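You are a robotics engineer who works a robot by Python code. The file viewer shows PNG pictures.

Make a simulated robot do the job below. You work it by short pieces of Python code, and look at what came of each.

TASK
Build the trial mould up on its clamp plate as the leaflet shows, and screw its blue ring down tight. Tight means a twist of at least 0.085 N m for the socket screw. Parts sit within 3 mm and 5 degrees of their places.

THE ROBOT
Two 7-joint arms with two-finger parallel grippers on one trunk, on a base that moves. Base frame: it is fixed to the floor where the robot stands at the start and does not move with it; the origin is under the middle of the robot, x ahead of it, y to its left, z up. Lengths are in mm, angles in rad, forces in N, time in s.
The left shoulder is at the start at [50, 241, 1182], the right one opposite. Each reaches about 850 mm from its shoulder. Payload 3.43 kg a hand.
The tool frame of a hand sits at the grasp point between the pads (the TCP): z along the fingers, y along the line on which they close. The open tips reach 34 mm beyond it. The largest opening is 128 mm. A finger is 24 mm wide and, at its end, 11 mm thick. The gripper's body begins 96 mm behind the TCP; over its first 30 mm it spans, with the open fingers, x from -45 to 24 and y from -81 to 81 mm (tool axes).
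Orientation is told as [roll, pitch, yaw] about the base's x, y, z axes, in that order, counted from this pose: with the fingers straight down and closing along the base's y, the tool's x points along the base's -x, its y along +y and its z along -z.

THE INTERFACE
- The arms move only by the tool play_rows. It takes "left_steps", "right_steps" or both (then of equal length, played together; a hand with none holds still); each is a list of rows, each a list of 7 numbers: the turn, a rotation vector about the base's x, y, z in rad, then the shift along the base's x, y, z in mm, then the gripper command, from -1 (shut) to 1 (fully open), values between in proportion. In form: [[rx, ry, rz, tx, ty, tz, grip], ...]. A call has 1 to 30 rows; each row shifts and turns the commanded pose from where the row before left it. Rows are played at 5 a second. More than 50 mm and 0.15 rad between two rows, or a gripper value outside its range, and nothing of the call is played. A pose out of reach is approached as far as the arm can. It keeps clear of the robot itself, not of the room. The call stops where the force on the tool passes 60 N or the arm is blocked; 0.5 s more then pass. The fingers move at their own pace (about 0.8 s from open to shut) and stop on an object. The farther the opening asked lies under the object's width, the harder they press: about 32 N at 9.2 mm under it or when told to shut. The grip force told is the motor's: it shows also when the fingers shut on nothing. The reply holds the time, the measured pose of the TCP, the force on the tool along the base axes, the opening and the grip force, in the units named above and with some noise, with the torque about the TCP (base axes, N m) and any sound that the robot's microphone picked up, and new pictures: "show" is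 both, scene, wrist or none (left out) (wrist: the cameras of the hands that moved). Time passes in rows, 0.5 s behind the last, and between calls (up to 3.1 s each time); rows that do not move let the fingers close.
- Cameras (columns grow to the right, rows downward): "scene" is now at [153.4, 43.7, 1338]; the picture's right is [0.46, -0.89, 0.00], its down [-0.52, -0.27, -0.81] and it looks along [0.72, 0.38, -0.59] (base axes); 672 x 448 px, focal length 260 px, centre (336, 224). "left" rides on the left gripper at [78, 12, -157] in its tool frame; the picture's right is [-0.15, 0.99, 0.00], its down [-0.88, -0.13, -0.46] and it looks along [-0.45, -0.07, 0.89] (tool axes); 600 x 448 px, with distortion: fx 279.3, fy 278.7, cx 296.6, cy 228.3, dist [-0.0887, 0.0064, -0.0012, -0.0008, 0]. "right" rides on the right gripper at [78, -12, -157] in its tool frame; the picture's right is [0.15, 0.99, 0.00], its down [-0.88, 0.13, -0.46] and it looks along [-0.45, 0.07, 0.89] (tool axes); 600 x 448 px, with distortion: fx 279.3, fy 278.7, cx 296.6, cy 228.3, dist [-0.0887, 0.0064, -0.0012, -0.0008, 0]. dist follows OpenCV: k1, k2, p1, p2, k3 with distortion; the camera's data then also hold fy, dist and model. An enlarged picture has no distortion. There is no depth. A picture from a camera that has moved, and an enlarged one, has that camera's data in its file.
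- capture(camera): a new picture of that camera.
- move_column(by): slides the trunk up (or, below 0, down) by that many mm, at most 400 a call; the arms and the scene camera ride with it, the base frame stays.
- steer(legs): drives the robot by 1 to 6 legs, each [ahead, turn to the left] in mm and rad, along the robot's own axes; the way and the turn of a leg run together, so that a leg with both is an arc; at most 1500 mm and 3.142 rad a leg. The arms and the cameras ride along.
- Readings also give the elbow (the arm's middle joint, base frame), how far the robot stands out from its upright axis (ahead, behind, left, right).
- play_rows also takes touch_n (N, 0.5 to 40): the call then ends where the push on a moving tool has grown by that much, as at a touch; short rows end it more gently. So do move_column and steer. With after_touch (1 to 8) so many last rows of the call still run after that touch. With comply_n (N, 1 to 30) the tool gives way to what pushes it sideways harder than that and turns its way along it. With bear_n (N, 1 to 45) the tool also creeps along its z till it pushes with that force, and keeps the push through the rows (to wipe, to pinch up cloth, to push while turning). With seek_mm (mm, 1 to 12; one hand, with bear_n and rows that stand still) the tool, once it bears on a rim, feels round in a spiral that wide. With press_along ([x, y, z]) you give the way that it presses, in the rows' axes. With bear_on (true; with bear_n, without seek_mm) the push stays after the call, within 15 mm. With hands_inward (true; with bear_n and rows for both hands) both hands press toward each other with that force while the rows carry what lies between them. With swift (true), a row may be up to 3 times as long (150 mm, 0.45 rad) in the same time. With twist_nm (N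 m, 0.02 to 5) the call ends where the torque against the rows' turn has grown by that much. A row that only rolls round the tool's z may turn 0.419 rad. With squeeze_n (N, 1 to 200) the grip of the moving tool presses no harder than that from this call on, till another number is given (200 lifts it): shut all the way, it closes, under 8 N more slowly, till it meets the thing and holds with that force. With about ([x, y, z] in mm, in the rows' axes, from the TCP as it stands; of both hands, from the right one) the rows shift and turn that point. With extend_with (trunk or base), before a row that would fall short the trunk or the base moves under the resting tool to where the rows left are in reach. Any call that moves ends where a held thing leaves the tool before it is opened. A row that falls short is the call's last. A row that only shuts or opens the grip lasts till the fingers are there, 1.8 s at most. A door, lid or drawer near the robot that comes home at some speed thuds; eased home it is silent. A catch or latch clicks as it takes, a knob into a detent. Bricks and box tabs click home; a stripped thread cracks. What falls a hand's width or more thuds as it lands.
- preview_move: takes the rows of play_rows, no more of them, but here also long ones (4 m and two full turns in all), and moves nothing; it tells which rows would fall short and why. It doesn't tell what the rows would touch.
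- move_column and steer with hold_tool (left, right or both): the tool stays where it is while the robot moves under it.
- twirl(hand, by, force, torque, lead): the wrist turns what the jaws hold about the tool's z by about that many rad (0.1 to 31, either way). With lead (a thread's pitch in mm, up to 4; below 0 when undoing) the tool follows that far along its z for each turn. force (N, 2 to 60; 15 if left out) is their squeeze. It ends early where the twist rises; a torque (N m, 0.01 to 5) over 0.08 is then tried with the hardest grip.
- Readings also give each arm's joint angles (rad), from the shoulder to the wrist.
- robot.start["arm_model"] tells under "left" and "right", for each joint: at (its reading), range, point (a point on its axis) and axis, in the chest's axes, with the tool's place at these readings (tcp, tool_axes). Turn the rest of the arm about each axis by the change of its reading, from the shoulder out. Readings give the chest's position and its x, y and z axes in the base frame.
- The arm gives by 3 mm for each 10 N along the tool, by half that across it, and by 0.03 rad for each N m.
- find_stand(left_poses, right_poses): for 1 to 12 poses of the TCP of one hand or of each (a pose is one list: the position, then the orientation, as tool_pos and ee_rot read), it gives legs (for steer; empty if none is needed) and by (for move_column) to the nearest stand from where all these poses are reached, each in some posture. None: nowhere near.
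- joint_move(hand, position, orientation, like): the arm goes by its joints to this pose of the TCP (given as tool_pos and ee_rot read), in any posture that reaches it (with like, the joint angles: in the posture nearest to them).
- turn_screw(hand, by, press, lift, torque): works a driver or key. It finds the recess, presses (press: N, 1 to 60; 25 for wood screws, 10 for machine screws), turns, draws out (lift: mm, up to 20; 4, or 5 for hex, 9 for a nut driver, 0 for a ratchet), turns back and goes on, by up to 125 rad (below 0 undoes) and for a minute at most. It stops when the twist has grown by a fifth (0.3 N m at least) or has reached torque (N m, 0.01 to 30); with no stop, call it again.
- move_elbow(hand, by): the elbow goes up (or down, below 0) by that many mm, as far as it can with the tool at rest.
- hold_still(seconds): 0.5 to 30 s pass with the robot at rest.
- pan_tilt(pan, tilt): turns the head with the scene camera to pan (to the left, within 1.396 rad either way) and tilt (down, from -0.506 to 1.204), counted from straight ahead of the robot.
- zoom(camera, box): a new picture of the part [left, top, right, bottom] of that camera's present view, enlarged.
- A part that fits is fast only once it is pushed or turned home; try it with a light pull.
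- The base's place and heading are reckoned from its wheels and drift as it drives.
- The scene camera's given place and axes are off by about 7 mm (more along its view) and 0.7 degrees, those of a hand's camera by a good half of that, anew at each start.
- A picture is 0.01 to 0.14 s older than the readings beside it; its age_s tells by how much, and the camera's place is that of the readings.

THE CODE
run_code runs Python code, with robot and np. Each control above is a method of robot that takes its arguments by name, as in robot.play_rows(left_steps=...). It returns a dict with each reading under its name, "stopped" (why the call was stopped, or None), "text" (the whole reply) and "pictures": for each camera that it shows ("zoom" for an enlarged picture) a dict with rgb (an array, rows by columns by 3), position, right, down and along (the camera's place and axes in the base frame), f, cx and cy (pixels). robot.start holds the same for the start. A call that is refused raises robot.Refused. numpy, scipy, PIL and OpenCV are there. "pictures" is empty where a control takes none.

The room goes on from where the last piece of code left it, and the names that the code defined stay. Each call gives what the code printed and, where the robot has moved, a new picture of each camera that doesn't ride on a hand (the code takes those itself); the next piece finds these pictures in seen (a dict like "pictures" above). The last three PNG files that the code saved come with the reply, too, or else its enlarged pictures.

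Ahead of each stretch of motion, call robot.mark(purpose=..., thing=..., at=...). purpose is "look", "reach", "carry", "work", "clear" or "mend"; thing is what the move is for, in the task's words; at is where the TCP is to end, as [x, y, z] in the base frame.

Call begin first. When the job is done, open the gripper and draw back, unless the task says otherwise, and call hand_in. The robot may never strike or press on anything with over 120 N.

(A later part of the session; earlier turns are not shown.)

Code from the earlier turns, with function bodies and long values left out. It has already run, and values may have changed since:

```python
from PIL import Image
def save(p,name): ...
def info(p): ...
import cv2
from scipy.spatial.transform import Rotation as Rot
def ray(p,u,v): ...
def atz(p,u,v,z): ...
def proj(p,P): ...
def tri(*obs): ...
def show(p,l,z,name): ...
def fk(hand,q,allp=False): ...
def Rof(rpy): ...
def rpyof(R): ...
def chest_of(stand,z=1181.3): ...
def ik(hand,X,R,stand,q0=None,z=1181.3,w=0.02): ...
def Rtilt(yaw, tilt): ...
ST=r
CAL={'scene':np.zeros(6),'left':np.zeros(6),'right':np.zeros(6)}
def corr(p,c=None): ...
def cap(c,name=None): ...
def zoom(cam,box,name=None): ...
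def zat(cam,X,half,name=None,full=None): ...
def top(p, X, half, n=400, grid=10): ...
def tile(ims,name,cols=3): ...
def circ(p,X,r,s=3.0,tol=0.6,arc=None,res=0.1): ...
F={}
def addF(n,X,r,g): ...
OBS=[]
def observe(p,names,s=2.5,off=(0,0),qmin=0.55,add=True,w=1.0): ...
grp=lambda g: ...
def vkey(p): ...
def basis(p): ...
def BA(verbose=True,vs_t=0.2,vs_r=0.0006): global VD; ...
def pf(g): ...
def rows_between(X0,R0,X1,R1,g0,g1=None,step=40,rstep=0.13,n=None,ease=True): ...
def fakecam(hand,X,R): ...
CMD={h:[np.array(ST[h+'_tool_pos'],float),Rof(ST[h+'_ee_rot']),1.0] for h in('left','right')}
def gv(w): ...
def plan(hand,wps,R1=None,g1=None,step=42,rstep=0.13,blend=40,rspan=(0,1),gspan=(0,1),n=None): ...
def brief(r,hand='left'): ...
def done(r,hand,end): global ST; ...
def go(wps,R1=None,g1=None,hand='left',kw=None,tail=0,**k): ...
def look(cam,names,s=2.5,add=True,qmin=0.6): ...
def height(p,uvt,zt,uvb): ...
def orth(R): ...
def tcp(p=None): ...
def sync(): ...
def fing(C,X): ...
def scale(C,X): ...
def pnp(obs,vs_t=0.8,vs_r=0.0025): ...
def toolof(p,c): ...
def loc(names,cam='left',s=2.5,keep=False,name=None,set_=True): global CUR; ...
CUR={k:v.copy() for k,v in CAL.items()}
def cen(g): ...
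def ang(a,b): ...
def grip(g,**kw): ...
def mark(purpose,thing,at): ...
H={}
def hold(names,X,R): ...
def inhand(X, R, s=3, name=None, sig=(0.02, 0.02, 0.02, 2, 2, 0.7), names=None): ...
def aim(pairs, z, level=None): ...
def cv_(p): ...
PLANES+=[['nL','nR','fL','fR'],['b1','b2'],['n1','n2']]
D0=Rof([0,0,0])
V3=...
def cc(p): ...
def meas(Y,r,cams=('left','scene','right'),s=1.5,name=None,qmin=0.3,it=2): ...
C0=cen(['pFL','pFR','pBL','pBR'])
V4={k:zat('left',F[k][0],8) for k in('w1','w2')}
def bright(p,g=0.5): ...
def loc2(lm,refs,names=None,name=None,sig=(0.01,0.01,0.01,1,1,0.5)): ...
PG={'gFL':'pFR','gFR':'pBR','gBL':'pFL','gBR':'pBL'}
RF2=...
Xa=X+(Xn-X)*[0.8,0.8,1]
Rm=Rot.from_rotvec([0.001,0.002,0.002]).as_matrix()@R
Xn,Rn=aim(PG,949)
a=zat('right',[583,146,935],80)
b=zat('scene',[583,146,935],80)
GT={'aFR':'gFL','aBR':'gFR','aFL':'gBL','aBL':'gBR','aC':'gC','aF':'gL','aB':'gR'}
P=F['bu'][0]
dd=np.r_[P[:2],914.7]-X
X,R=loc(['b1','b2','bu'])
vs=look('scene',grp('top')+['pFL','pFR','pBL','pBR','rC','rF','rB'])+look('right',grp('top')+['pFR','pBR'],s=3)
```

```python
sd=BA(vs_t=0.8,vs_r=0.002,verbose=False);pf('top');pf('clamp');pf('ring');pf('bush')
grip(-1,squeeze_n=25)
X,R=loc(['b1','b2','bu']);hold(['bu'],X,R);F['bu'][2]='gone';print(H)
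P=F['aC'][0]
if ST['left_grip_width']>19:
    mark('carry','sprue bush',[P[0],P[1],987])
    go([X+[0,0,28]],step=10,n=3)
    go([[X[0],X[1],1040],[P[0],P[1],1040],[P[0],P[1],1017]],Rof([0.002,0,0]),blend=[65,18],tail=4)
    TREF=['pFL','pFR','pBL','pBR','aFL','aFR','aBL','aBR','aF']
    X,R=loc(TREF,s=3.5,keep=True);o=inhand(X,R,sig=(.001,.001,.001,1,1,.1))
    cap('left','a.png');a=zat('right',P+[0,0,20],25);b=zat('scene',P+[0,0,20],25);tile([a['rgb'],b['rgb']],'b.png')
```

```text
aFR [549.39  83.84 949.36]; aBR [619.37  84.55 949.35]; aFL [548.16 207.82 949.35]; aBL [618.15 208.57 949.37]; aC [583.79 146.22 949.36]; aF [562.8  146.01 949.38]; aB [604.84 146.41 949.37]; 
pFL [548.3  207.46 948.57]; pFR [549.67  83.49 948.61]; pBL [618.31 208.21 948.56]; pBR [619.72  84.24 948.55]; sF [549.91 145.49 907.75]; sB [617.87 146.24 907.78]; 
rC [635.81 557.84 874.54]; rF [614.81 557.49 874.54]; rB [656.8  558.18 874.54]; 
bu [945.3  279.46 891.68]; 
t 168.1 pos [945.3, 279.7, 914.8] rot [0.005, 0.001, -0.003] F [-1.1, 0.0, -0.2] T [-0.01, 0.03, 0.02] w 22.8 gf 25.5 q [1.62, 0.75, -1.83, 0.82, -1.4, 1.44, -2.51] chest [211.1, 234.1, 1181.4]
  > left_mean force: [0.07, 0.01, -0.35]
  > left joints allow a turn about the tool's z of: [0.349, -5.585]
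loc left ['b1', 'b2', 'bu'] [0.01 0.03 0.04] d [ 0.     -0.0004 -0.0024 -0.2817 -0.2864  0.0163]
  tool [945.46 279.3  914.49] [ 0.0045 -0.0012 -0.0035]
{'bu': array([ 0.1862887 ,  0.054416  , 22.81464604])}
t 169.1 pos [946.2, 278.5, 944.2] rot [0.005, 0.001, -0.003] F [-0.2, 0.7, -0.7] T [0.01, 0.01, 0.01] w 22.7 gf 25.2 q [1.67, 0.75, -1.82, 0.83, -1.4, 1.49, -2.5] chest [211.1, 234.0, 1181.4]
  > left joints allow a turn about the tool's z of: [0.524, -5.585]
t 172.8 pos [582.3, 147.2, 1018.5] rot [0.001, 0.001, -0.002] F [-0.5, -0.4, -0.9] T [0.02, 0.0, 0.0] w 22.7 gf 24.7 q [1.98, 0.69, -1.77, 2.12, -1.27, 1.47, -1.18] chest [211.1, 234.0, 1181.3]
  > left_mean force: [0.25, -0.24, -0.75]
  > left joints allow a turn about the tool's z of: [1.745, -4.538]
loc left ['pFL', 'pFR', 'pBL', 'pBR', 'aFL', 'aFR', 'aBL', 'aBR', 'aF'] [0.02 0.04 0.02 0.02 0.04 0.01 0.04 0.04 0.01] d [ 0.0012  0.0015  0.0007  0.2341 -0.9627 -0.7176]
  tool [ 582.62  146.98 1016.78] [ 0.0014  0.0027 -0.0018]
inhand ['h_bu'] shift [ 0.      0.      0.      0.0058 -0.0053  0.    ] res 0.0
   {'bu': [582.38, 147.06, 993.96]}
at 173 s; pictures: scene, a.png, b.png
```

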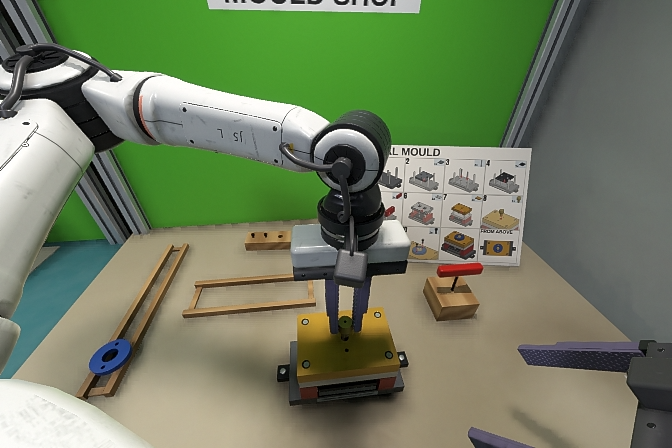

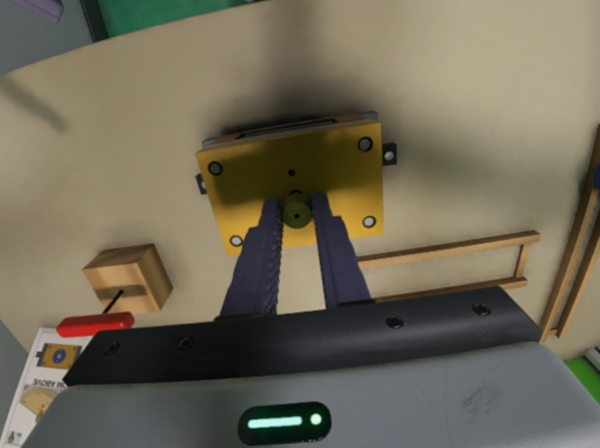

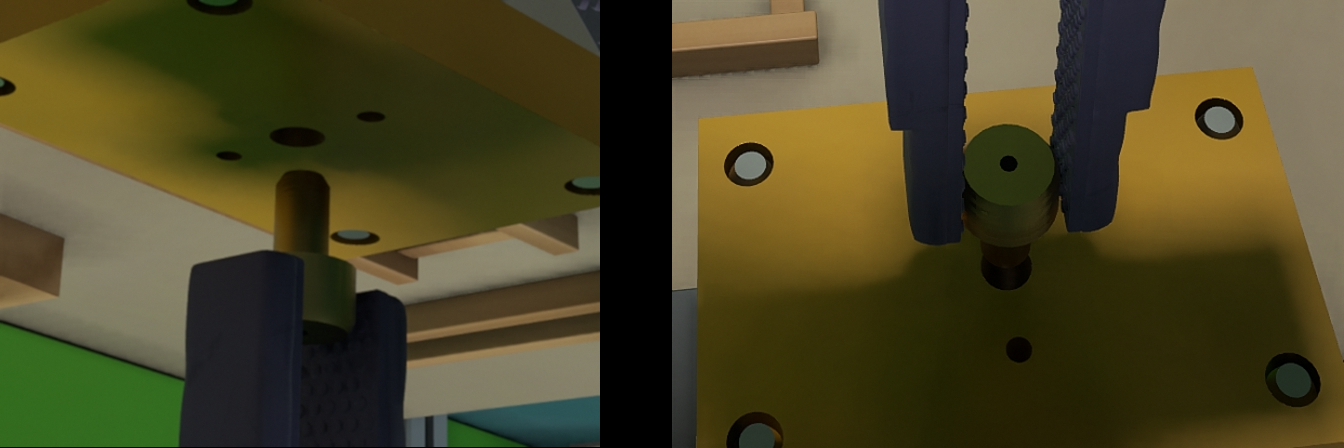

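```python
dd=P-o['bu']
go([X+[dd[0]*.8,dd[1]*.8,-7]],n=2,tail=2)
X,R=loc(TREF);dd=P-(X+R@H['bu']);print(dd.round(2))
if np.linalg.norm(dd[:2])<1.2:
    Xa=X+[dd[0]*.8,dd[1]*.8,-1.5]
    go([Xa,np.r_[Xa[:2],P[2]+14+22.8-1.5]],blend=0.3,step=3,kw=dict(touch_n=6),tail=2)
    X,R=loc(TREF);o=inhand(X,R,sig=(.001,.001,.001,1,1,.1));print((o['bu']-P).round(2))
a=zat('right',P+[0,0,10],25);b=zat('scene',P+[0,0,10],25);tile([a['rgb'],b['rgb']],'b.png')
```

```text
t 173.7 pos [585.4, 145.6, 1011.2] rot [0.001, 0.001, -0.002] F [-0.2, 0.3, -0.4] T [0.02, -0.01, 0.05] w 22.7 gf 25.6 q [1.96, 0.69, -1.78, 2.11, -1.29, 1.46, -1.18] chest [211.1, 234.1, 1181.3]
  > left_mean force: [-0.42, -0.32, -0.77]
  > left joints allow a turn about the tool's z of: [1.745, -4.538]
loc left ['pFL', 'pFR', 'pBL', 'pBR', 'aFL', 'aFR', 'aBL', 'aBR', 'aF'] [0.05 0.02 0.03 0.03 0.04 0.04 0.05 0.02 0.01] d [-0.0003  0.0015 -0.0017 -0.2862 -0.0093 -0.3741]
  tool [ 584.37  145.94 1010.13] [ 0.0009  0.0012 -0.002 ]
[ -0.37   0.21 -37.96]
t 176.5 pos [583.9, 145.3, 986.9] rot [0.003, 0.0, -0.002] F [-0.2, 0.8, 4.1] T [0.06, -0.02, 0.0] w 22.7 gf 25.5 q [1.93, 0.68, -1.83, 2.13, -1.34, 1.41, -1.17] chest [210.9, 234.1, 1181.1]
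  > left_mean force: [-0.18, 0.44, 2.69]
  > left joints allow a turn about the tool's z of: [1.745, -4.538]
loc left ['pFL', 'pFR', 'pBL', 'pBR', 'aFL', 'aFR', 'aBL', 'aBR', 'aF'] [0.07 0.01 0.01 0.04 0.05 0.02 0.04 0.04 0.08] d [-0.0004  0.0018 -0.0001  0.6785 -0.5529 -0.3102]
  tool [584.1  145.91 986.32] [ 0.0024  0.001  -0.0017]
inhand ['h_bu'] shift [ 0.      0.      0.      0.0311 -0.0029  0.0001] res 0.0
   {'bu': [583.93, 146.01, 963.51]}
[ 0.14 -0.21 14.15]
at 177 s; pictures: scene, b.png
```

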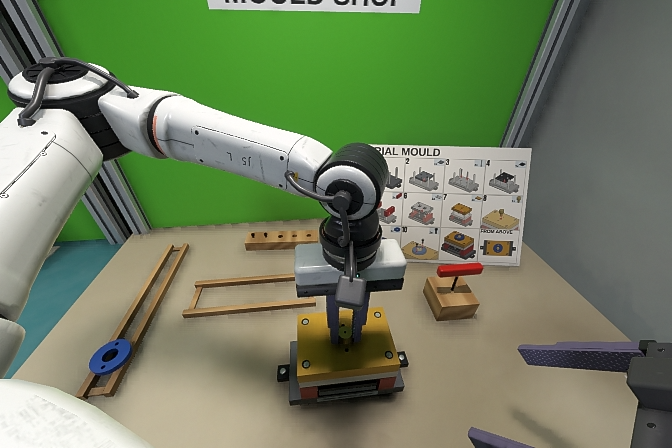

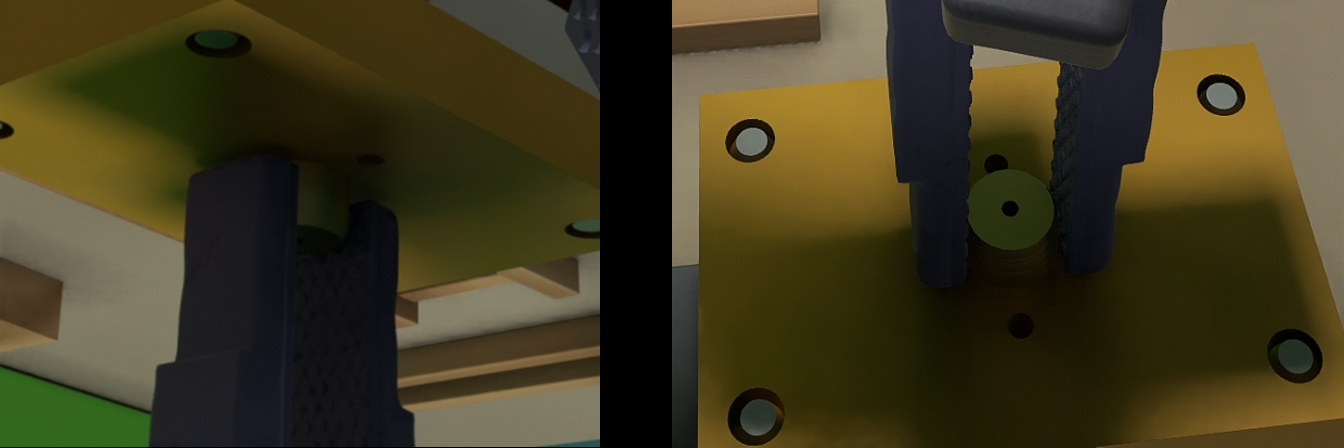

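```python
addF('bt',o['bu'],10.4,'bushtop')
P=F['rC'][0];yr=ang('rF','rB');print(P,yr)
mark('clear','sprue bush',[X[0],X[1],1012])
grip(gv(36))
go([X+[0,0,25]],n=2)
mark('reach','blue ring',[P[0],P[1],900.5])
wp=[[X[0],X[1],1030],[P[0]+20,P[1]-150,1020],[P[0],P[1],990],[P[0],P[1],922]];k=dict(blend=[15,60,45],gspan=(0.2,0.8),step=38)
RR=Rof([0,0,yr])
pv=robot.preview_move(left_steps=plan('left',wp+[[P[0],P[1],900]],RR,gv(74),**dict(k,blend=[15,60,45,1]))[0])['text'];print(pv)
if pv.startswith('every'):
    go(wp,RR,gv(74),tail=3,**k)
    X,R=loc(grp('ring'),s=3.5);print(R.T@(P-X));cap('left','a.png')
```

```text
[635.80611919 557.83803503 874.53940555] 0.0164865528190532
t 177.5 pos [585.1, 145.5, 986.0] rot [0.003, 0.0, -0.002] F [0.5, 0.8, 0.2] T [0.0, 0.01, -0.01] w 35.8 gf 0.0 q [1.93, 0.68, -1.83, 2.13, -1.34, 1.4, -1.17] chest [211.1, 234.1, 1181.1]
  > left_mean force: [0.12, 0.15, 1.24]
  > left joints allow a turn about the tool's z of: [1.745, -4.538]
t 178.3 pos [585.0, 145.6, 1009.9] rot [0.001, 0.0, 0.0] F [-0.1, 1.2, 0.7] T [-0.01, 0.0, 0.03] w 35.8 gf 0.1 q [1.97, 0.69, -1.78, 2.12, -1.28, 1.45, -1.18] chest [211.0, 234.1, 1181.1]
  > left joints allow a turn about the tool's z of: [1.745, -4.538]
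every row is in reach
t 181.9 pos [636.3, 558.2, 921.6] rot [0.002, 0.002, 0.015] F [0.6, -0.4, -0.4] T [0.0, -0.04, -0.02] w 74.7 gf 0.1 q [1.66, 2.23, -1.71, 2.26, -1.66, 1.56, -2.5] chest [210.5, 232.8, 1183.3]
  > left_mean force: [0.09, -0.28, -0.11]
  > left joints allow a turn about the tool's z of: [0.349, -5.585]
loc left ['rC', 'rF', 'rB'] [0.01 0.04 0.04] d [ 0.0012  0.0009 -0.0005  0.2591 -0.6718 -0.6009]
  tool [637.31 558.63 921.25] [0.0027 0.0045 0.0133]
[ 1.29838121 -0.89433333 46.70995838]
at 182 s; pictures: scene, a.png
```

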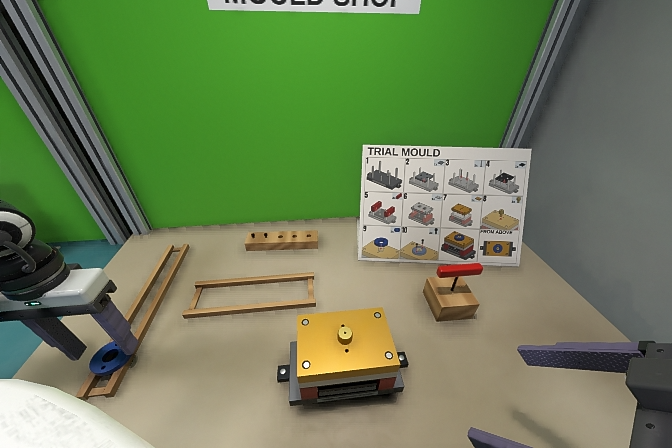

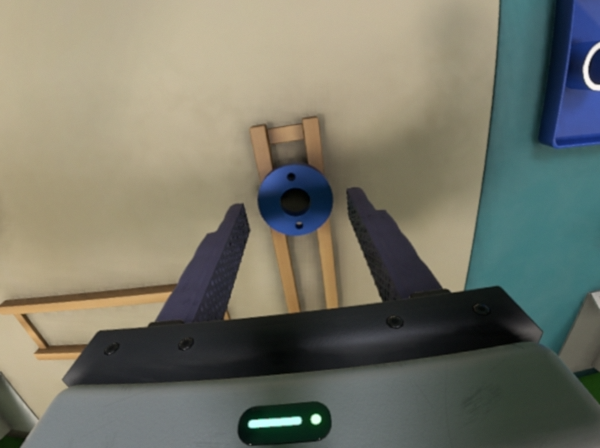

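```python
dd=np.r_[P[:2],901.0]-X
go([X+dd*[0.8,0.7,1]],Rof([0.001,0.002,yr]),gv(70),step=11,tail=2)
X,R=loc(grp('ring'));print(R.T@(P-X))
loc(['pFL','pFR','pBL','pBR','aFL','aFR','aBL','aBR','b1'],'scene');loc(['pFR','pBR','aFR','aBR','aF'],'right')
F['bt'][0]=meas(F['bt'][0],10.4,cams=('scene','right'))
zat('scene',P,45,'a.png')
```

```text
t 182.8 pos [635.6, 556.8, 902.3] rot [0.0, -0.004, 0.019] F [1.2, 0.0, 0.5] T [0.04, 0.02, -0.01] w 69.8 gf 0.0 q [1.67, 2.24, -1.79, 2.27, -1.71, 1.5, -2.49] chest [210.5, 232.7, 1182.8]
  > left_mean force: [0.23, -0.34, -0.34]
  > left joints allow a turn about the tool's z of: [0.524, -5.585]
loc left ['rC', 'rF', 'rB'] [0.03 0.04 0.02] d [ 0.      0.0016  0.0002  0.7677 -0.1882 -0.5636]
  tool [635.41 556.59 901.16] [ 0.0017 -0.0059  0.0191]
[-0.26716439  1.19558619 26.6209806 ]
loc scene ['pFL', 'pFR', 'pBL', 'pBR', 'aFL', 'aFR', 'aBL', 'aBR', 'b1'] [0.07 0.02 0.06 0.06 0.02 0.01 0.   0.04 0.02] d [ 0.0002  0.0004  0.0002 -0.177   0.1427 -0.011 ]
loc right ['pFR', 'pBR', 'aFR', 'aBR', 'aF'] [0.07 0.04 0.01 0.02 0.05] d [ 0.0002 -0.0001  0.0002  0.4512  0.3675  0.05  ]
meas [583.92 146.   963.36] [0.03 0.03] [('scene', [583.9, 146.01, 963.34], np.float64(10.51), 0.99), ('right', [584.0, 146.04, 963.34], np.float64(10.45), 0.85)]
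at 183 s; pictures: scene, a.png
```

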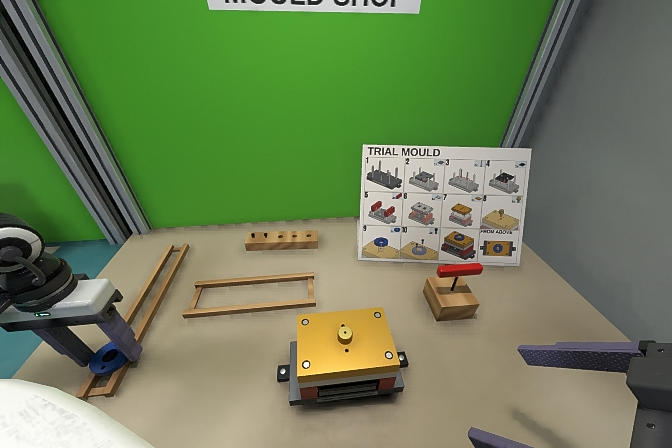

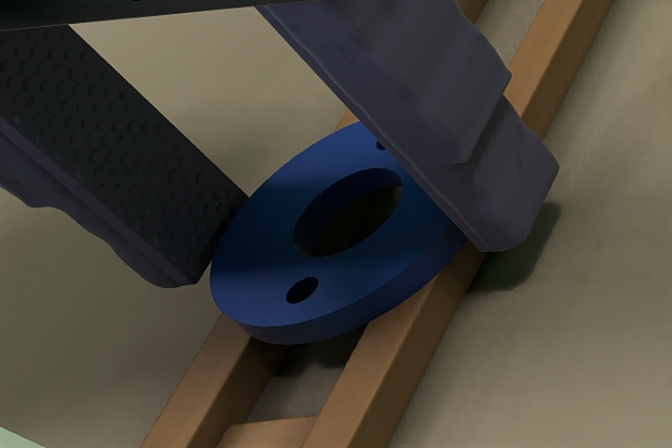

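```python
hold(grp('ring'),X,R)
grip(-1)
for n in grp('ring'):F[n][2]='gone'
PR={'rF':'aF','rB':'aB','rC':'bt'}
X,R=loc([]);o=inhand(X,R,sig=(.002,.002,.03,2,2,.2));Xn,Rn=aim(PR,985)
if ST['left_grip_width']>57:
    mark('carry','blue ring',[Xn[0],Xn[1],985])
    wp=[[X[0],X[1],1000],[X[0]+20,X[1]-150,1030],[Xn[0],Xn[1],1030],Xn];k=dict(blend=[50,60,14],step=38)
    pv=robot.preview_move(left_steps=plan('left',wp,Rn,**k)[0])['text'];print(pv)
    if pv.startswith('every'):
        go(wp,Rn,tail=4,**k)
        X,R=loc(TREF[:-1],s=3.5);o=inhand(X,R,sig=(.002,.01,.03,1,1,.3),name='c.png');Xn,Rn=aim(PR,976)
        cap('left','a.png');P=F['aC'][0];a=zat('right',P+[0,0,20],40);b=zat('scene',P+[0,0,20],40);tile([a['rgb'],b['rgb']],'b.png')
```

```text
t 183.9 pos [635.5, 556.8, 902.4] rot [0.001, -0.007, 0.02] F [-0.7, -0.6, -0.1] T [-0.02, -0.02, 0.03] w 59.0 gf 24.8 q [1.67, 2.24, -1.79, 2.27, -1.71, 1.5, -2.49] chest [210.5, 232.7, 1182.8]
  > left_mean force: [-0.05, -0.13, 0.16]
  > left joints allow a turn about the tool's z of: [0.524, -5.585]
loc left [] [] d [0. 0. 0. 0. 0. 0.]
  tool [635.7 555.4 900.8] [-0.0002 -0.0063  0.0182]
inhand ['h_rC', 'h_rF', 'h_rB'] shift [-0.      0.0009 -0.0005  0.1242 -1.1951 -0.1124] res 0.06
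   {'rC': [636.24, 555.4, 874.07], 'rF': [615.24, 555.08, 874.07], 'rB': [657.23, 555.72, 874.05]}
aim d [ -52.54 -393.48  105.77] turn [-0.6315 -0.0083 -0.0053]
left hand would fall short: row 16 (row 16: joint 4 at its end (1 is at the shoulder); short by 11.0 mm and 0.017 rad; the last pose is in reach with the trunk moved by -50.0 mm; with extend_with the robot looks for a place from which the rows are in reach)
at 184 s; pictures: scene, 1309_zoom.png, 1310_zoom.png, 1311_zoom.png
```

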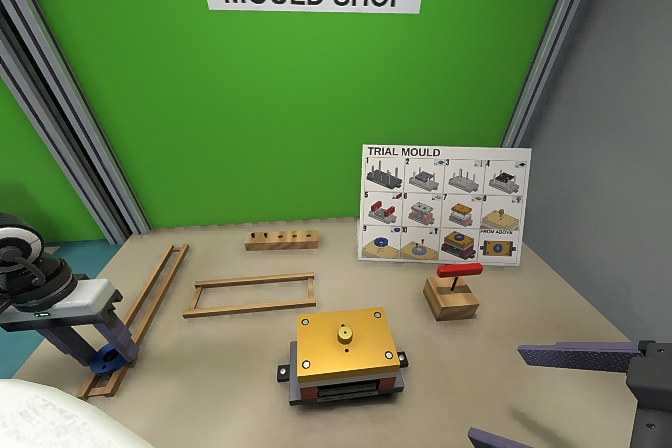

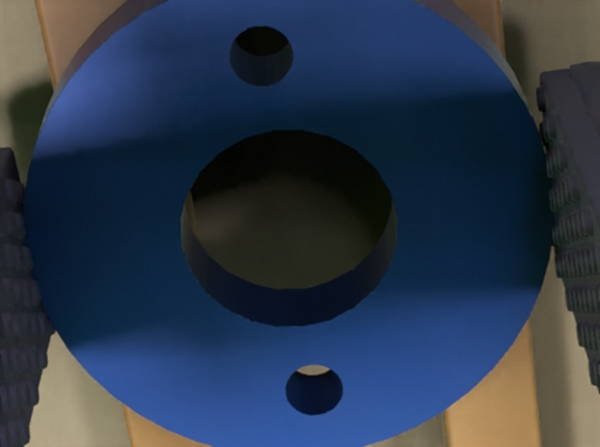

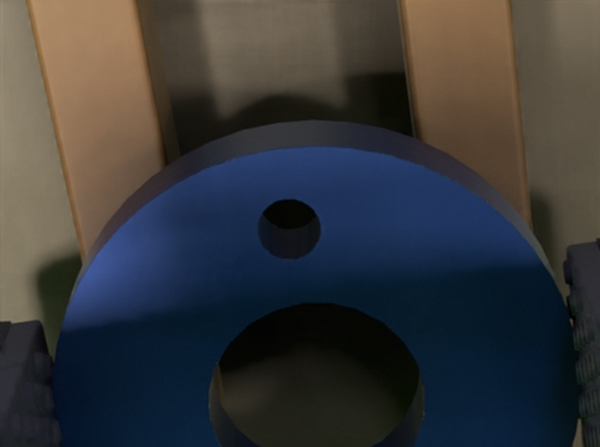

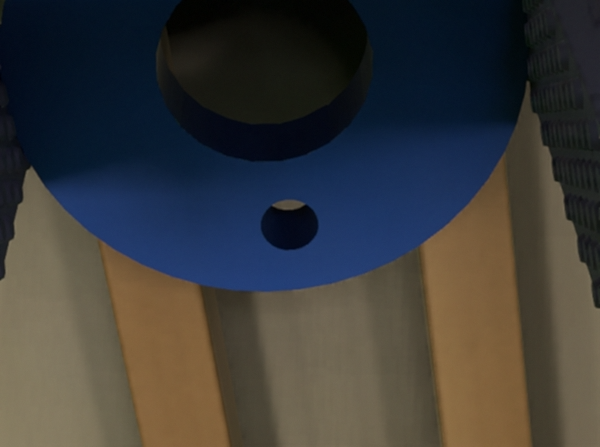

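```python
H['vx']=H['rC']+R.T@np.array([0,20.,0]);RN=['rC','rF','rB']
CMD['left'][0]=np.array([635.4,556.6,901.2]);X=CMD['left'][0]
Xn,Rn=aim(PR,985);print(rpyof(Rn));assert np.abs(rpyof(Rn)).max()<0.03
mark('carry','blue ring',[Xn[0],Xn[1],985])
wp=[[X[0],X[1],1000],[X[0]+20,X[1]-150,1030],[Xn[0],Xn[1],1030],Xn];k=dict(blend=[50,60,14],step=38)
pv=robot.preview_move(left_steps=plan('left',wp,Rn,**k)[0])['text'];print(pv)
if pv.startswith('every'):
    go(wp,Rn,tail=4,**k)
    X,R=loc(TREF[:-1],s=3.5);o=inhand(X,R,sig=(.002,.01,.03,1,1,.3),name='c.png',names=RN);Xn,Rn=aim(PR,976)
    cap('left','a.png');P=F['aC'][0];a=zat('right',P+[0,0,20],40);b=zat('scene',P+[0,0,20],40);tile([a['rgb'],b['rgb']],'b.png')
```

```text
aim d [ -52.09 -410.45  110.53] turn [-0.0001 -0.0005 -0.0057]
[-0.00033768 -0.00684769  0.01257248]
every row is in reach
t 188.0 pos [584.1, 146.8, 1012.3] rot [-0.004, -0.006, 0.014] F [0.1, -0.8, -0.5] T [0.0, -0.02, -0.02] w 59.0 gf 25.0 q [1.65, 0.7, -1.42, 2.12, -1.42, 1.71, -1.11] chest [212.4, 232.1, 1181.3]
  > left_mean force: [-0.02, 0.0, -0.97]
  > left joints allow a turn about the tool's z of: [1.92, -4.189]
loc left ['pFL', 'pFR', 'aFL', 'aFR'] [0.03 0.03 0.02 0.02] d [ 0.001   0.0021 -0.0007  0.7513 -0.4721  0.0846]
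  tool [ 583.96  146.98 1012.38] [-0.0021 -0.0032  0.0115]
inhand ['h_rC', 'h_rF', 'h_rB'] shift [ 0.      0.0021 -0.0014  0.0578  0.0124 -0.0147] res 0.01
   {'rC': [584.46, 146.93, 985.63], 'rF': [563.46, 146.78, 985.75], 'rB': [605.46, 147.08, 985.51], 'vx': [584.62, 166.93, 985.59]}
aim d [-0.76 -0.84 -9.63] turn [ 0.0018 -0.0057  0.0024]
at 188 s; pictures: scene, c.png, a.png, b.png
```

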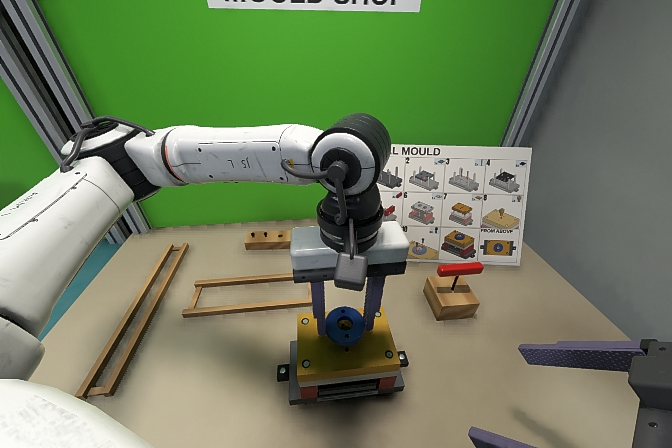

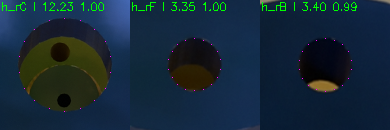

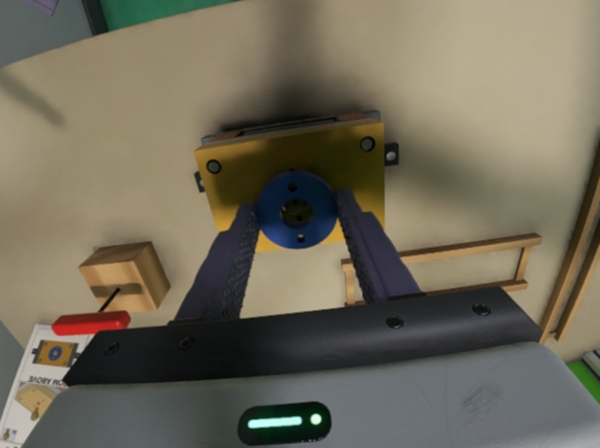

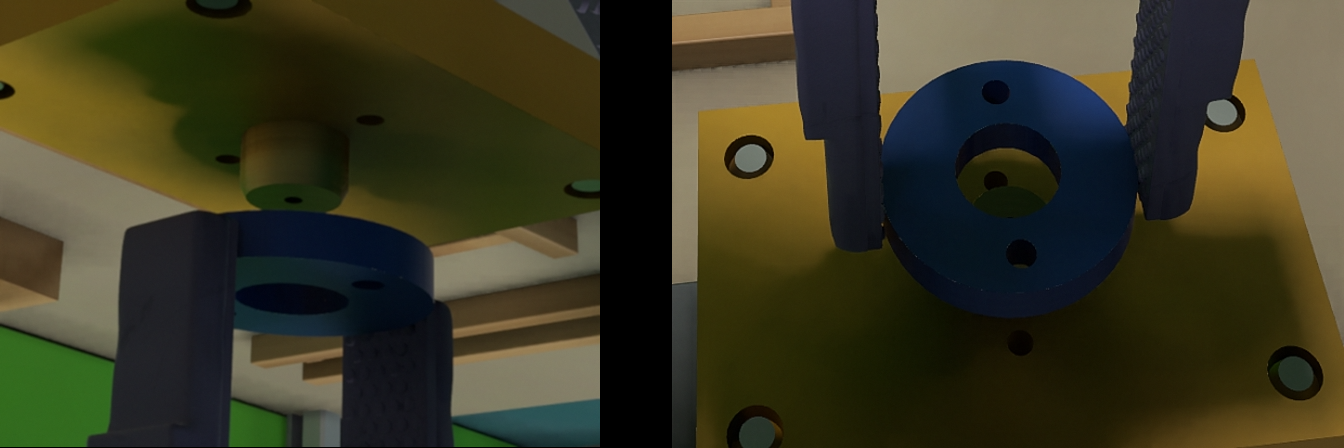

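```python
Rm=Rot.from_rotvec([0.001,-0.002,0.002]).as_matrix()@R
go([X+[-0.5,-0.55,-9.6]],Rm,n=2,tail=2)
X,R=loc(TREF[:-1]);o=inhand(X,R,sig=(.002,.003,.03,1,1,.1),names=RN);Xn,Rn=aim(PR,974.5);dd=np.mean([F[t][0]-o[n] for n,t in PR.items()],0)
if np.linalg.norm(dd[:2])<1.2:
    Xa=X+[dd[0]*.8,dd[1]*.8,-1.5]
    go([Xa,np.r_[Xa[:2],P[2]+9+26.75-1.3]],blend=0.3,step=2.5,kw=dict(touch_n=6),tail=2)
    X,R=loc(TREF[:-1]+['bt']);o=inhand(X,R,sig=(.002,.003,.03,1,1,.1),names=['rF','rB']);print({n:(o[n]-F[t][0]).round(2) for n,t in PR.items()})
a=zat('right',P+[0,0,10],40);b=zat('scene',P+[0,0,10],40);tile([a['rgb'],b['rgb']],'b.png')
```

```text
t 188.9 pos [584.8, 144.3, 1001.2] rot [-0.004, -0.005, 0.02] F [-0.1, 0.8, -0.2] T [0.01, 0.02, 0.0] w 59.0 gf 25.0 q [1.63, 0.69, -1.43, 2.13, -1.44, 1.7, -1.09] chest [212.4, 232.0, 1181.3]
  > left_mean force: [-0.26, -0.11, -0.81]
  > left joints allow a turn about the tool's z of: [1.92, -4.189]
loc left ['pFL', 'pFR', 'aFL', 'aFR'] [0.03 0.02 0.02 0.02] d [ 0.0019  0.0008 -0.0005  0.2545 -0.8365 -0.2768]
  tool [ 583.22  145.47 1001.88] [-0.002  -0.0039  0.0205]
inhand ['h_rC', 'h_rF', 'h_rB'] shift [ 0.      0.0004  0.001  -0.0026  0.0016 -0.0077] res 0.03
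   {'rC': [583.74, 145.44, 975.13], 'rF': [562.75, 145.08, 975.24], 'rB': [604.74, 145.79, 975.01], 'vx': [583.71, 165.44, 975.09]}
aim d [-0.03  0.66 -0.63] turn [ 0.0017 -0.0054 -0.0075]
t 191.5 pos [583.3, 147.0, 986.4] rot [-0.002, -0.005, 0.02] F [0.2, 0.2, 5.3] T [0.1, 0.03, 0.0] w 59.0 gf 25.0 q [1.6, 0.7, -1.45, 2.14, -1.48, 1.68, -1.09] chest [212.1, 232.1, 1181.3]
  > left_mean force: [0.07, -0.48, 5.06]
  > left joints allow a turn about the tool's z of: [1.92, -4.014]
loc left ['pFL', 'pFR', 'aFL', 'aFR', 'bt'] [0.09 0.03 0.01 0.02 0.26] d [ 0.0017  0.0009 -0.0002 -0.3273 -0.5513 -1.5081]
  tool [583.12 146.45 986.04] [-0.0009 -0.0046  0.0198]
inhand ['h_rF', 'h_rB'] shift [-0.     -0.0009 -0.0003  0.0218  0.0028  0.0116] res 0.02
   {'rC': [583.69, 146.46, 959.3], 'rF': [562.69, 146.12, 959.38], 'rB': [604.68, 146.79, 959.22], 'vx': [583.67, 166.46, 959.29]}
{'rF': array([-0.11,  0.1 , 10.  ]), 'rB': array([-0.17,  0.38,  9.85]), 'rC': array([-0.24,  0.46, -4.05])}
at 192 s; pictures: scene, b.png
```

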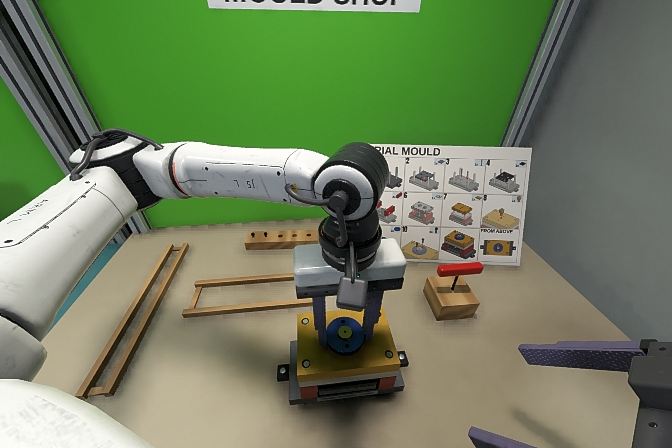

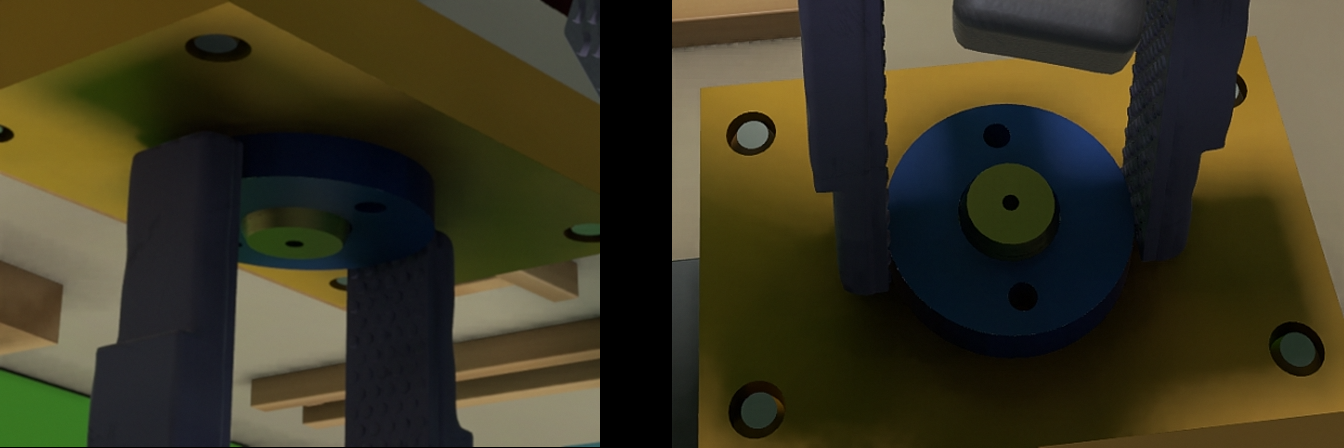

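```python
addF('uF',o['rF'],3.35,'ringon');addF('uB',o['rB'],3.35,'ringon')
# screws from the stored close pictures
OBS[:]=[o_ for o_ in OBS if o_[0] not in('w1','w2')]
vs=[]
for n in('w1','w2'):
    Y=F[n][0].copy()
    for it in range(2):
        ob=[]
        for p,c in((V3[n],CAL['left']+VD[vkey(V3[n])]),(V4[n],CAL['left']+VD[vkey(V4[n])])):
            old=CAL['left'];CAL['left']=c
            Z,rr,q,vis=circ(p,Y,3.3,1.5,tol=0.4);ob.append((corr(p),*proj(corr(p),Z)[0]));CAL['left']=old
            if it:vs.append(cv2.resize((255*(vis/255.)**.5).astype(np.uint8),(260,260)));print(n,Z.round(2),round(rr,2),q)
        Y,e=tri(*ob)
    print(n,Y.round(2),e,F[n][0].round(2))
tile(vs,'c.png',4)
P=F['w2'][0]
mark('clear','blue ring',[X[0],X[1],1012])
grip(gv(70))
go([X+[0,0,25]],n=2)
mark('reach','first socket screw',[P[0],P[1],919])
go([[X[0],X[1],1030],[P[0],P[1],1010],[P[0],P[1],936]],D0,gv(22),blend=[15,50],gspan=(0.2,0.8),tail=4)
X,R=loc(['b1','b2'],s=3.5);print(R.T@(P-X))
V5={k:zat('left',F[k][0],8) for k in('w1','w2')};V5['c']=CUR['left'].copy();tile([bright(V5['w1']),bright(V5['w2'])],'a.png')
```

```text
w1 [946.66 353.82 893.79] 3.36 0.4722222222222222
w1 [945.23 353.14 893.79] 3.38 0.4444444444444444
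w1 [946.06 353.44 893.65] [0.6961224872316613, 0.6961224872317922] [948.11 353.99 890.37]
w2 [946.31 318.88 891.42] 3.24 1.0
w2 [945.38 318.56 891.42] 3.4 0.4305555555555556
w2 [945.9  318.67 891.35] [0.4486763048380619, 0.44867630483782106] [946.65 319.16 890.38]
t 192.7 pos [583.2, 147.1, 986.4] rot [-0.002, -0.005, 0.02] F [-0.1, -0.4, 0.2] T [0.02, -0.03, 0.05] w 69.9 gf 0.1 q [1.6, 0.7, -1.45, 2.14, -1.48, 1.68, -1.09] chest [212.4, 232.0, 1181.3]
  > left_mean force: [0.09, -0.07, 0.28]
  > left joints allow a turn about the tool's z of: [1.92, -4.014]
t 193.5 pos [583.8, 145.9, 1010.4] rot [-0.004, -0.005, 0.02] F [0.0, -0.1, 0.0] T [-0.03, 0.0, 0.02] w 69.9 gf 0.0 q [1.64, 0.7, -1.41, 2.13, -1.42, 1.71, -1.09] chest [212.3, 232.0, 1181.3]
  > left joints allow a turn about the tool's z of: [1.92, -4.189]
t 197.2 pos [948.7, 318.2, 933.9] rot [-0.001, 0.0, -0.005] F [0.0, 0.2, 0.1] T [0.0, 0.0, 0.0] w 22.4 gf 0.1 q [1.5, 0.86, -1.45, 0.88, -1.65, 1.59, -2.54] chest [211.0, 233.1, 1178.7]
  > left_mean force: [0.01, 0.08, -0.32]
  > left joints allow a turn about the tool's z of: [0.349, -5.411]
loc left ['b1', 'b2'] [0.01 0.01] d [-0.0001 -0.001  -0.     -0.4296  0.0555 -0.0698]
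  tool [947.49 318.26 932.85] [-0.0008 -0.0007 -0.0063]
[ 0.87287078  0.93552647 42.4710186 ]
at 197 s; pictures: scene, c.png, a.png
```

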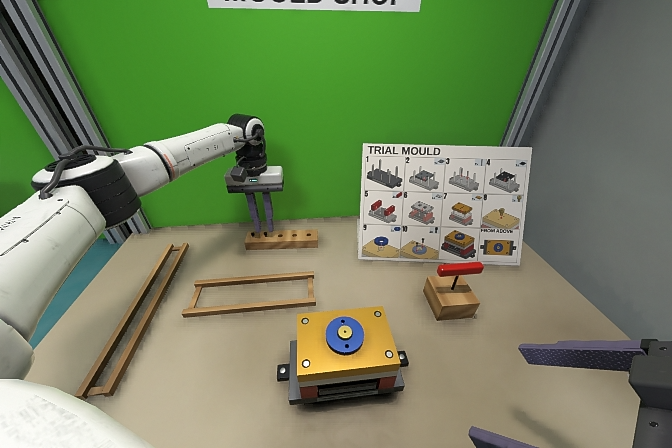

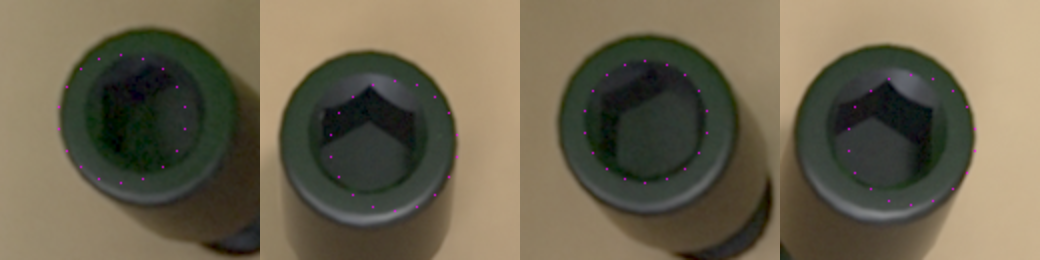

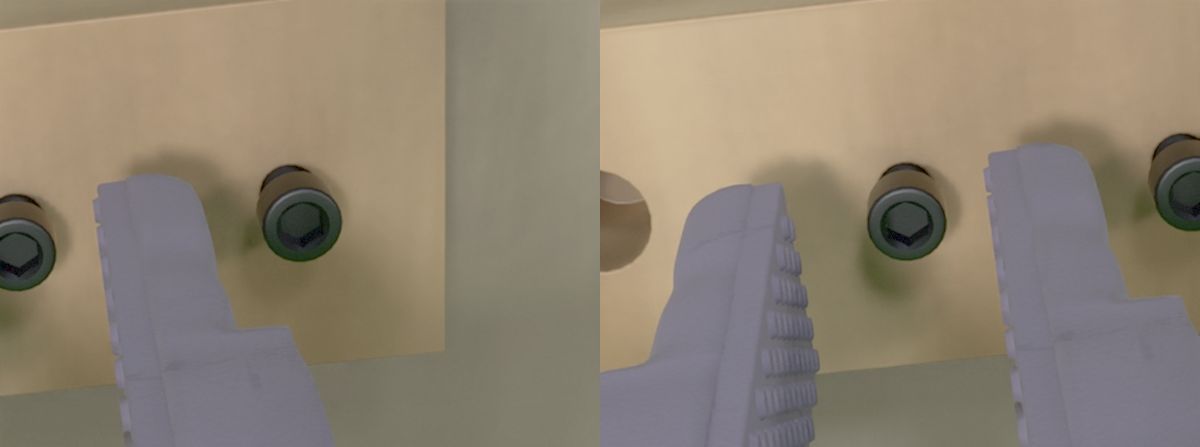

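```python
vs=[]
for n in('w1','w2'):
    Y=F[n][0].copy();F[n][1]=4.75
    for it in range(2):
        ob=[]
        for p,c in((V3[n],CAL['left']+VD[vkey(V3[n])]),(V4[n],CAL['left']+VD[vkey(V4[n])]),(V5[n],V5['c'])):
            old=CAL['left'];CAL['left']=c
            Z,rr,q,vis=circ(p,Y,4.75,0.7,tol=0.4);ob.append((corr(p),*proj(corr(p),Z)[0]));CAL['left']=old
            if it:vs.append(cv2.resize((255*(vis/255.)**.5).astype(np.uint8),(200,200)));print(n,Z.round(2),round(rr,2),q)
        Y,e=tri(*ob)
    print(n,Y.round(2),np.round(e,2));F[n][0]=Y
tile(vs,'c.png',6)
loc(['pFL','pFR','pBL','pBR','aFL','aFR','aBL','aBR','b1'],'scene');loc(['pFR','pBR','aFR','aBR','bt','b2'],'right')
for n in('uF','uB'):F[n][0]=meas(F[n][0],3.35,cams=('scene','right'))
b=zat('right',F['w2'][0],10);print(proj(cc(b),[F['w2'][0],F['w2'][0]-[0,0,6],np.r_[F['w2'][0][:2],877.5],X+R@[0,-11,34]]).round(0));Image.fromarray(bright(b,0.7)).save('a.png')
```

```text
w1 [948.43 354.41 889.47] 4.68 0.75
w1 [948.44 354.48 889.47] 4.74 0.8055555555555556
w1 [948.53 354.19 889.47] 4.7 0.8055555555555556
w1 [948.48 354.37 889.43] [0.07 0.12 0.18]
w2 [947.01 319.44 889.42] 4.71 0.75
w2 [947.   319.46 889.42] 4.74 0.8194444444444444
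w2 [947.09 319.3  889.42] 4.7 0.75
w2 [947.03 319.39 889.43] [0.05 0.06 0.11]
loc scene ['pFL', 'pFR', 'pBL', 'pBR', 'aFL', 'aFR', 'aBL', 'aBR', 'b1'] [0.05 0.02 0.07 0.06 0.07 0.01 0.   0.04 0.06] d [ 0.0006  0.0007  0.0002 -0.2222  0.2548  0.0206]
loc right ['pFR', 'pBR', 'aFR', 'aBR', 'bt'] [0.08 0.03 0.02 0.04 0.24] d [-0.0003 -0.0007  0.001   0.6782  0.2511  0.4495]
meas [562.68 146.16 959.43] [0.06 0.06] [('scene', [562.61, 146.19, 959.45], np.float64(3.37), 1.0), ('right', [562.73, 146.14, 959.45], np.float64(3.09), 0.62)]
meas [604.66 146.85 959.42] [0.03 0.03] [('scene', [604.62, 146.87, 959.43], np.float64(3.34), 1.0), ('right', [604.7, 146.86, 959.43], np.float64(3.08), 0.64)]
[[301. 220.]
 [302. 207.]
 [304. 194.]
 [276. 235.]]
at 197 s; pictures: c.png, a.png
```

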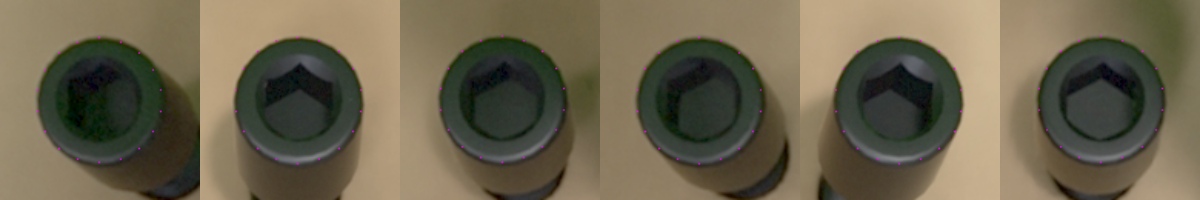

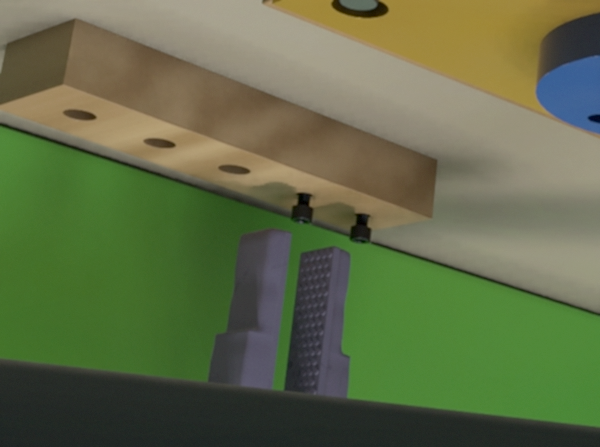

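```python
P=F['w2'][0];dd=np.r_[P[:2],918.6]-X
go([X+dd*[0.7,0.7,1]],Rof([0,0,-0.004]),gv(17),step=8,tail=2)
X,R=loc(['b1','b2','w1','w2']);print(R.T@(P-X));zat('left',P,8,'a.png')
```

```text
t 198.1 pos [947.9, 320.1, 920.0] rot [0.0, 0.001, 0.004] F [0.3, -0.5, -0.3] T [0.02, -0.02, 0.01] w 17.3 gf 0.1 q [1.47, 0.86, -1.45, 0.88, -1.65, 1.56, -2.53] chest [211.0, 233.0, 1178.8]
  > left_mean force: [-0.18, 0.53, -0.31]
  > left joints allow a turn about the tool's z of: [0.349, -5.411]
loc left ['b1', 'b2', 'w1', 'w2'] [0.04 0.01 0.07 0.06] d [ 0.0013 -0.0024 -0.002  -1.1712 -0.6707 -1.5272]
  tool [946.75 319.42 919.09] [-0.0015  0.0021  0.0029]
[-0.34601849  0.02009491 29.66862364]
at 198 s; pictures: scene, a.png
```

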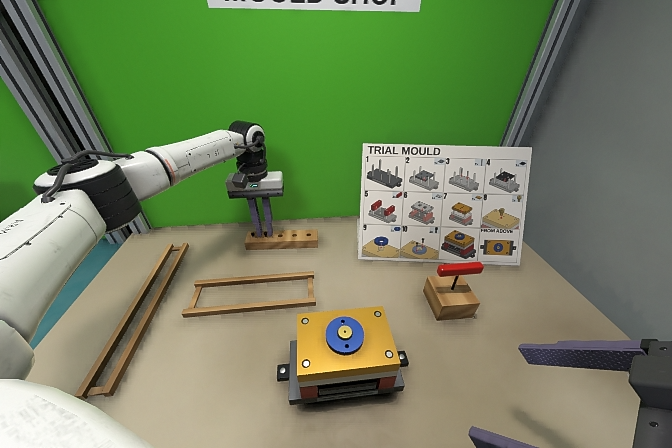

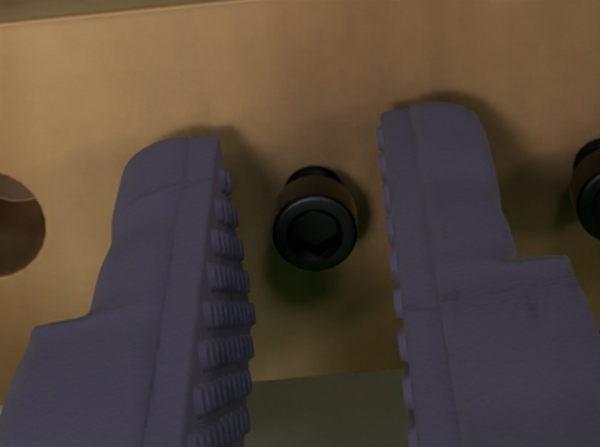

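```python
go([X+[0.2,0,-0.6]],None,gv(14),n=1,kw=dict(squeeze_n=20))
grip(-1)
X,R=loc(['b1','b2','w1','w2']);hold(['w2'],X,R);print(H);F['w2'][2]='gone'
P=(F['uB'][0]+np.r_[F['aB'][0][:2],F['uB'][0][2]])/2
if 7<ST['left_grip_width']<11.5:
    mark('carry','first socket screw',[P[0],P[1],1000])
    go([X+[0,0,18]],step=6,kw=dict(touch_n=8))
    if not ST['stopped']:
        go([[X[0],X[1],1040],[P[0],P[1],1040],[P[0],P[1],1022]],Rof([0,0.002,0]),blend=[65,14],tail=5)
        X,R=loc(TREF[:-1]+['uF'],s=3.5);o=inhand(X,R,sig=(.001,.001,.001,1,1,.1),name='c.png');print((P-o['w2']).round(2))
a=zat('right',P+[0,0,15],15);b=zat('scene',P+[0,0,15],15);c=zat('left',P+[0,0,15],15);tile([bright(a,.7),bright(b,.7),bright(c,.7)],'b.png',2)
```

```text
t 198.8 pos [947.8, 320.4, 919.0] rot [0.0, 0.001, 0.004] F [1.2, -0.6, -1.1] T [0.01, -0.01, -0.02] w 14.4 gf 0.1 q [1.47, 0.86, -1.45, 0.88, -1.65, 1.56, -2.54] chest [211.0, 233.1, 1178.7]
  > left joints allow a turn about the tool's z of: [0.349, -5.411]
t 199.6 pos [947.8, 320.3, 919.0] rot [0.0, 0.001, 0.004] F [-0.2, 0.1, 0.0] T [0.02, 0.0, -0.02] w 8.4 gf 19.3 q [1.47, 0.86, -1.45, 0.88, -1.65, 1.56, -2.54] chest [211.0, 233.1, 1178.7]
  > left_mean force: [0.01, 0.39, -0.1]
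  > left joints allow a turn about the tool's z of: [0.349, -5.411]
loc left ['b1', 'b2', 'w1'] [0.04 0.01 0.03] d [ 0.0008 -0.0017 -0.0005 -0.4033 -0.363  -1.3834]
  tool [947.57 319.36 918.04] [-0.0012  0.0004  0.0029]
{'w2': array([ 0.52655889,  0.06764645, 28.61781069])}
t 200.7 pos [948.4, 318.8, 937.1] rot [0.0, 0.001, 0.004] F [-0.6, -0.1, -0.1] T [-0.01, 0.0, -0.03] w 8.4 gf 18.5 q [1.5, 0.86, -1.44, 0.88, -1.65, 1.6, -2.54] chest [210.9, 233.0, 1178.7]
  > left joints allow a turn about the tool's z of: [0.349, -5.411]
t 204.6 pos [603.1, 150.3, 1021.5] rot [-0.001, 0.003, -0.002] F [0.3, 0.3, 0.3] T [0.0, -0.02, -0.02] w 8.4 gf 19.2 q [1.66, 0.72, -1.4, 2.07, -1.4, 1.74, -1.19] chest [212.1, 234.2, 1178.4]
  > left_mean force: [0.29, -0.03, 0.04]
  > left joints allow a turn about the tool's z of: [1.745, -4.189]
loc left ['pFL', 'pFR', 'pBL', 'pBR', 'aFL', 'aFR', 'aBL', 'aBR', 'uF'] [0.04 0.01 0.02 0.04 0.04 0.06 0.06 0.03 0.06] d [ 0.0013  0.0013 -0.0011  0.2406 -0.658  -0.3026]
  tool [ 602.01  148.79 1021.21] [-0.001   0.0048 -0.0041]
inhand [] shift [0. 0. 0. 0. 0. 0.] res None
   {'w2': [601.34, 148.83, 992.59]}
[  3.41  -2.2  -33.17]
at 205 s; pictures: scene, c.png, b.png
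```

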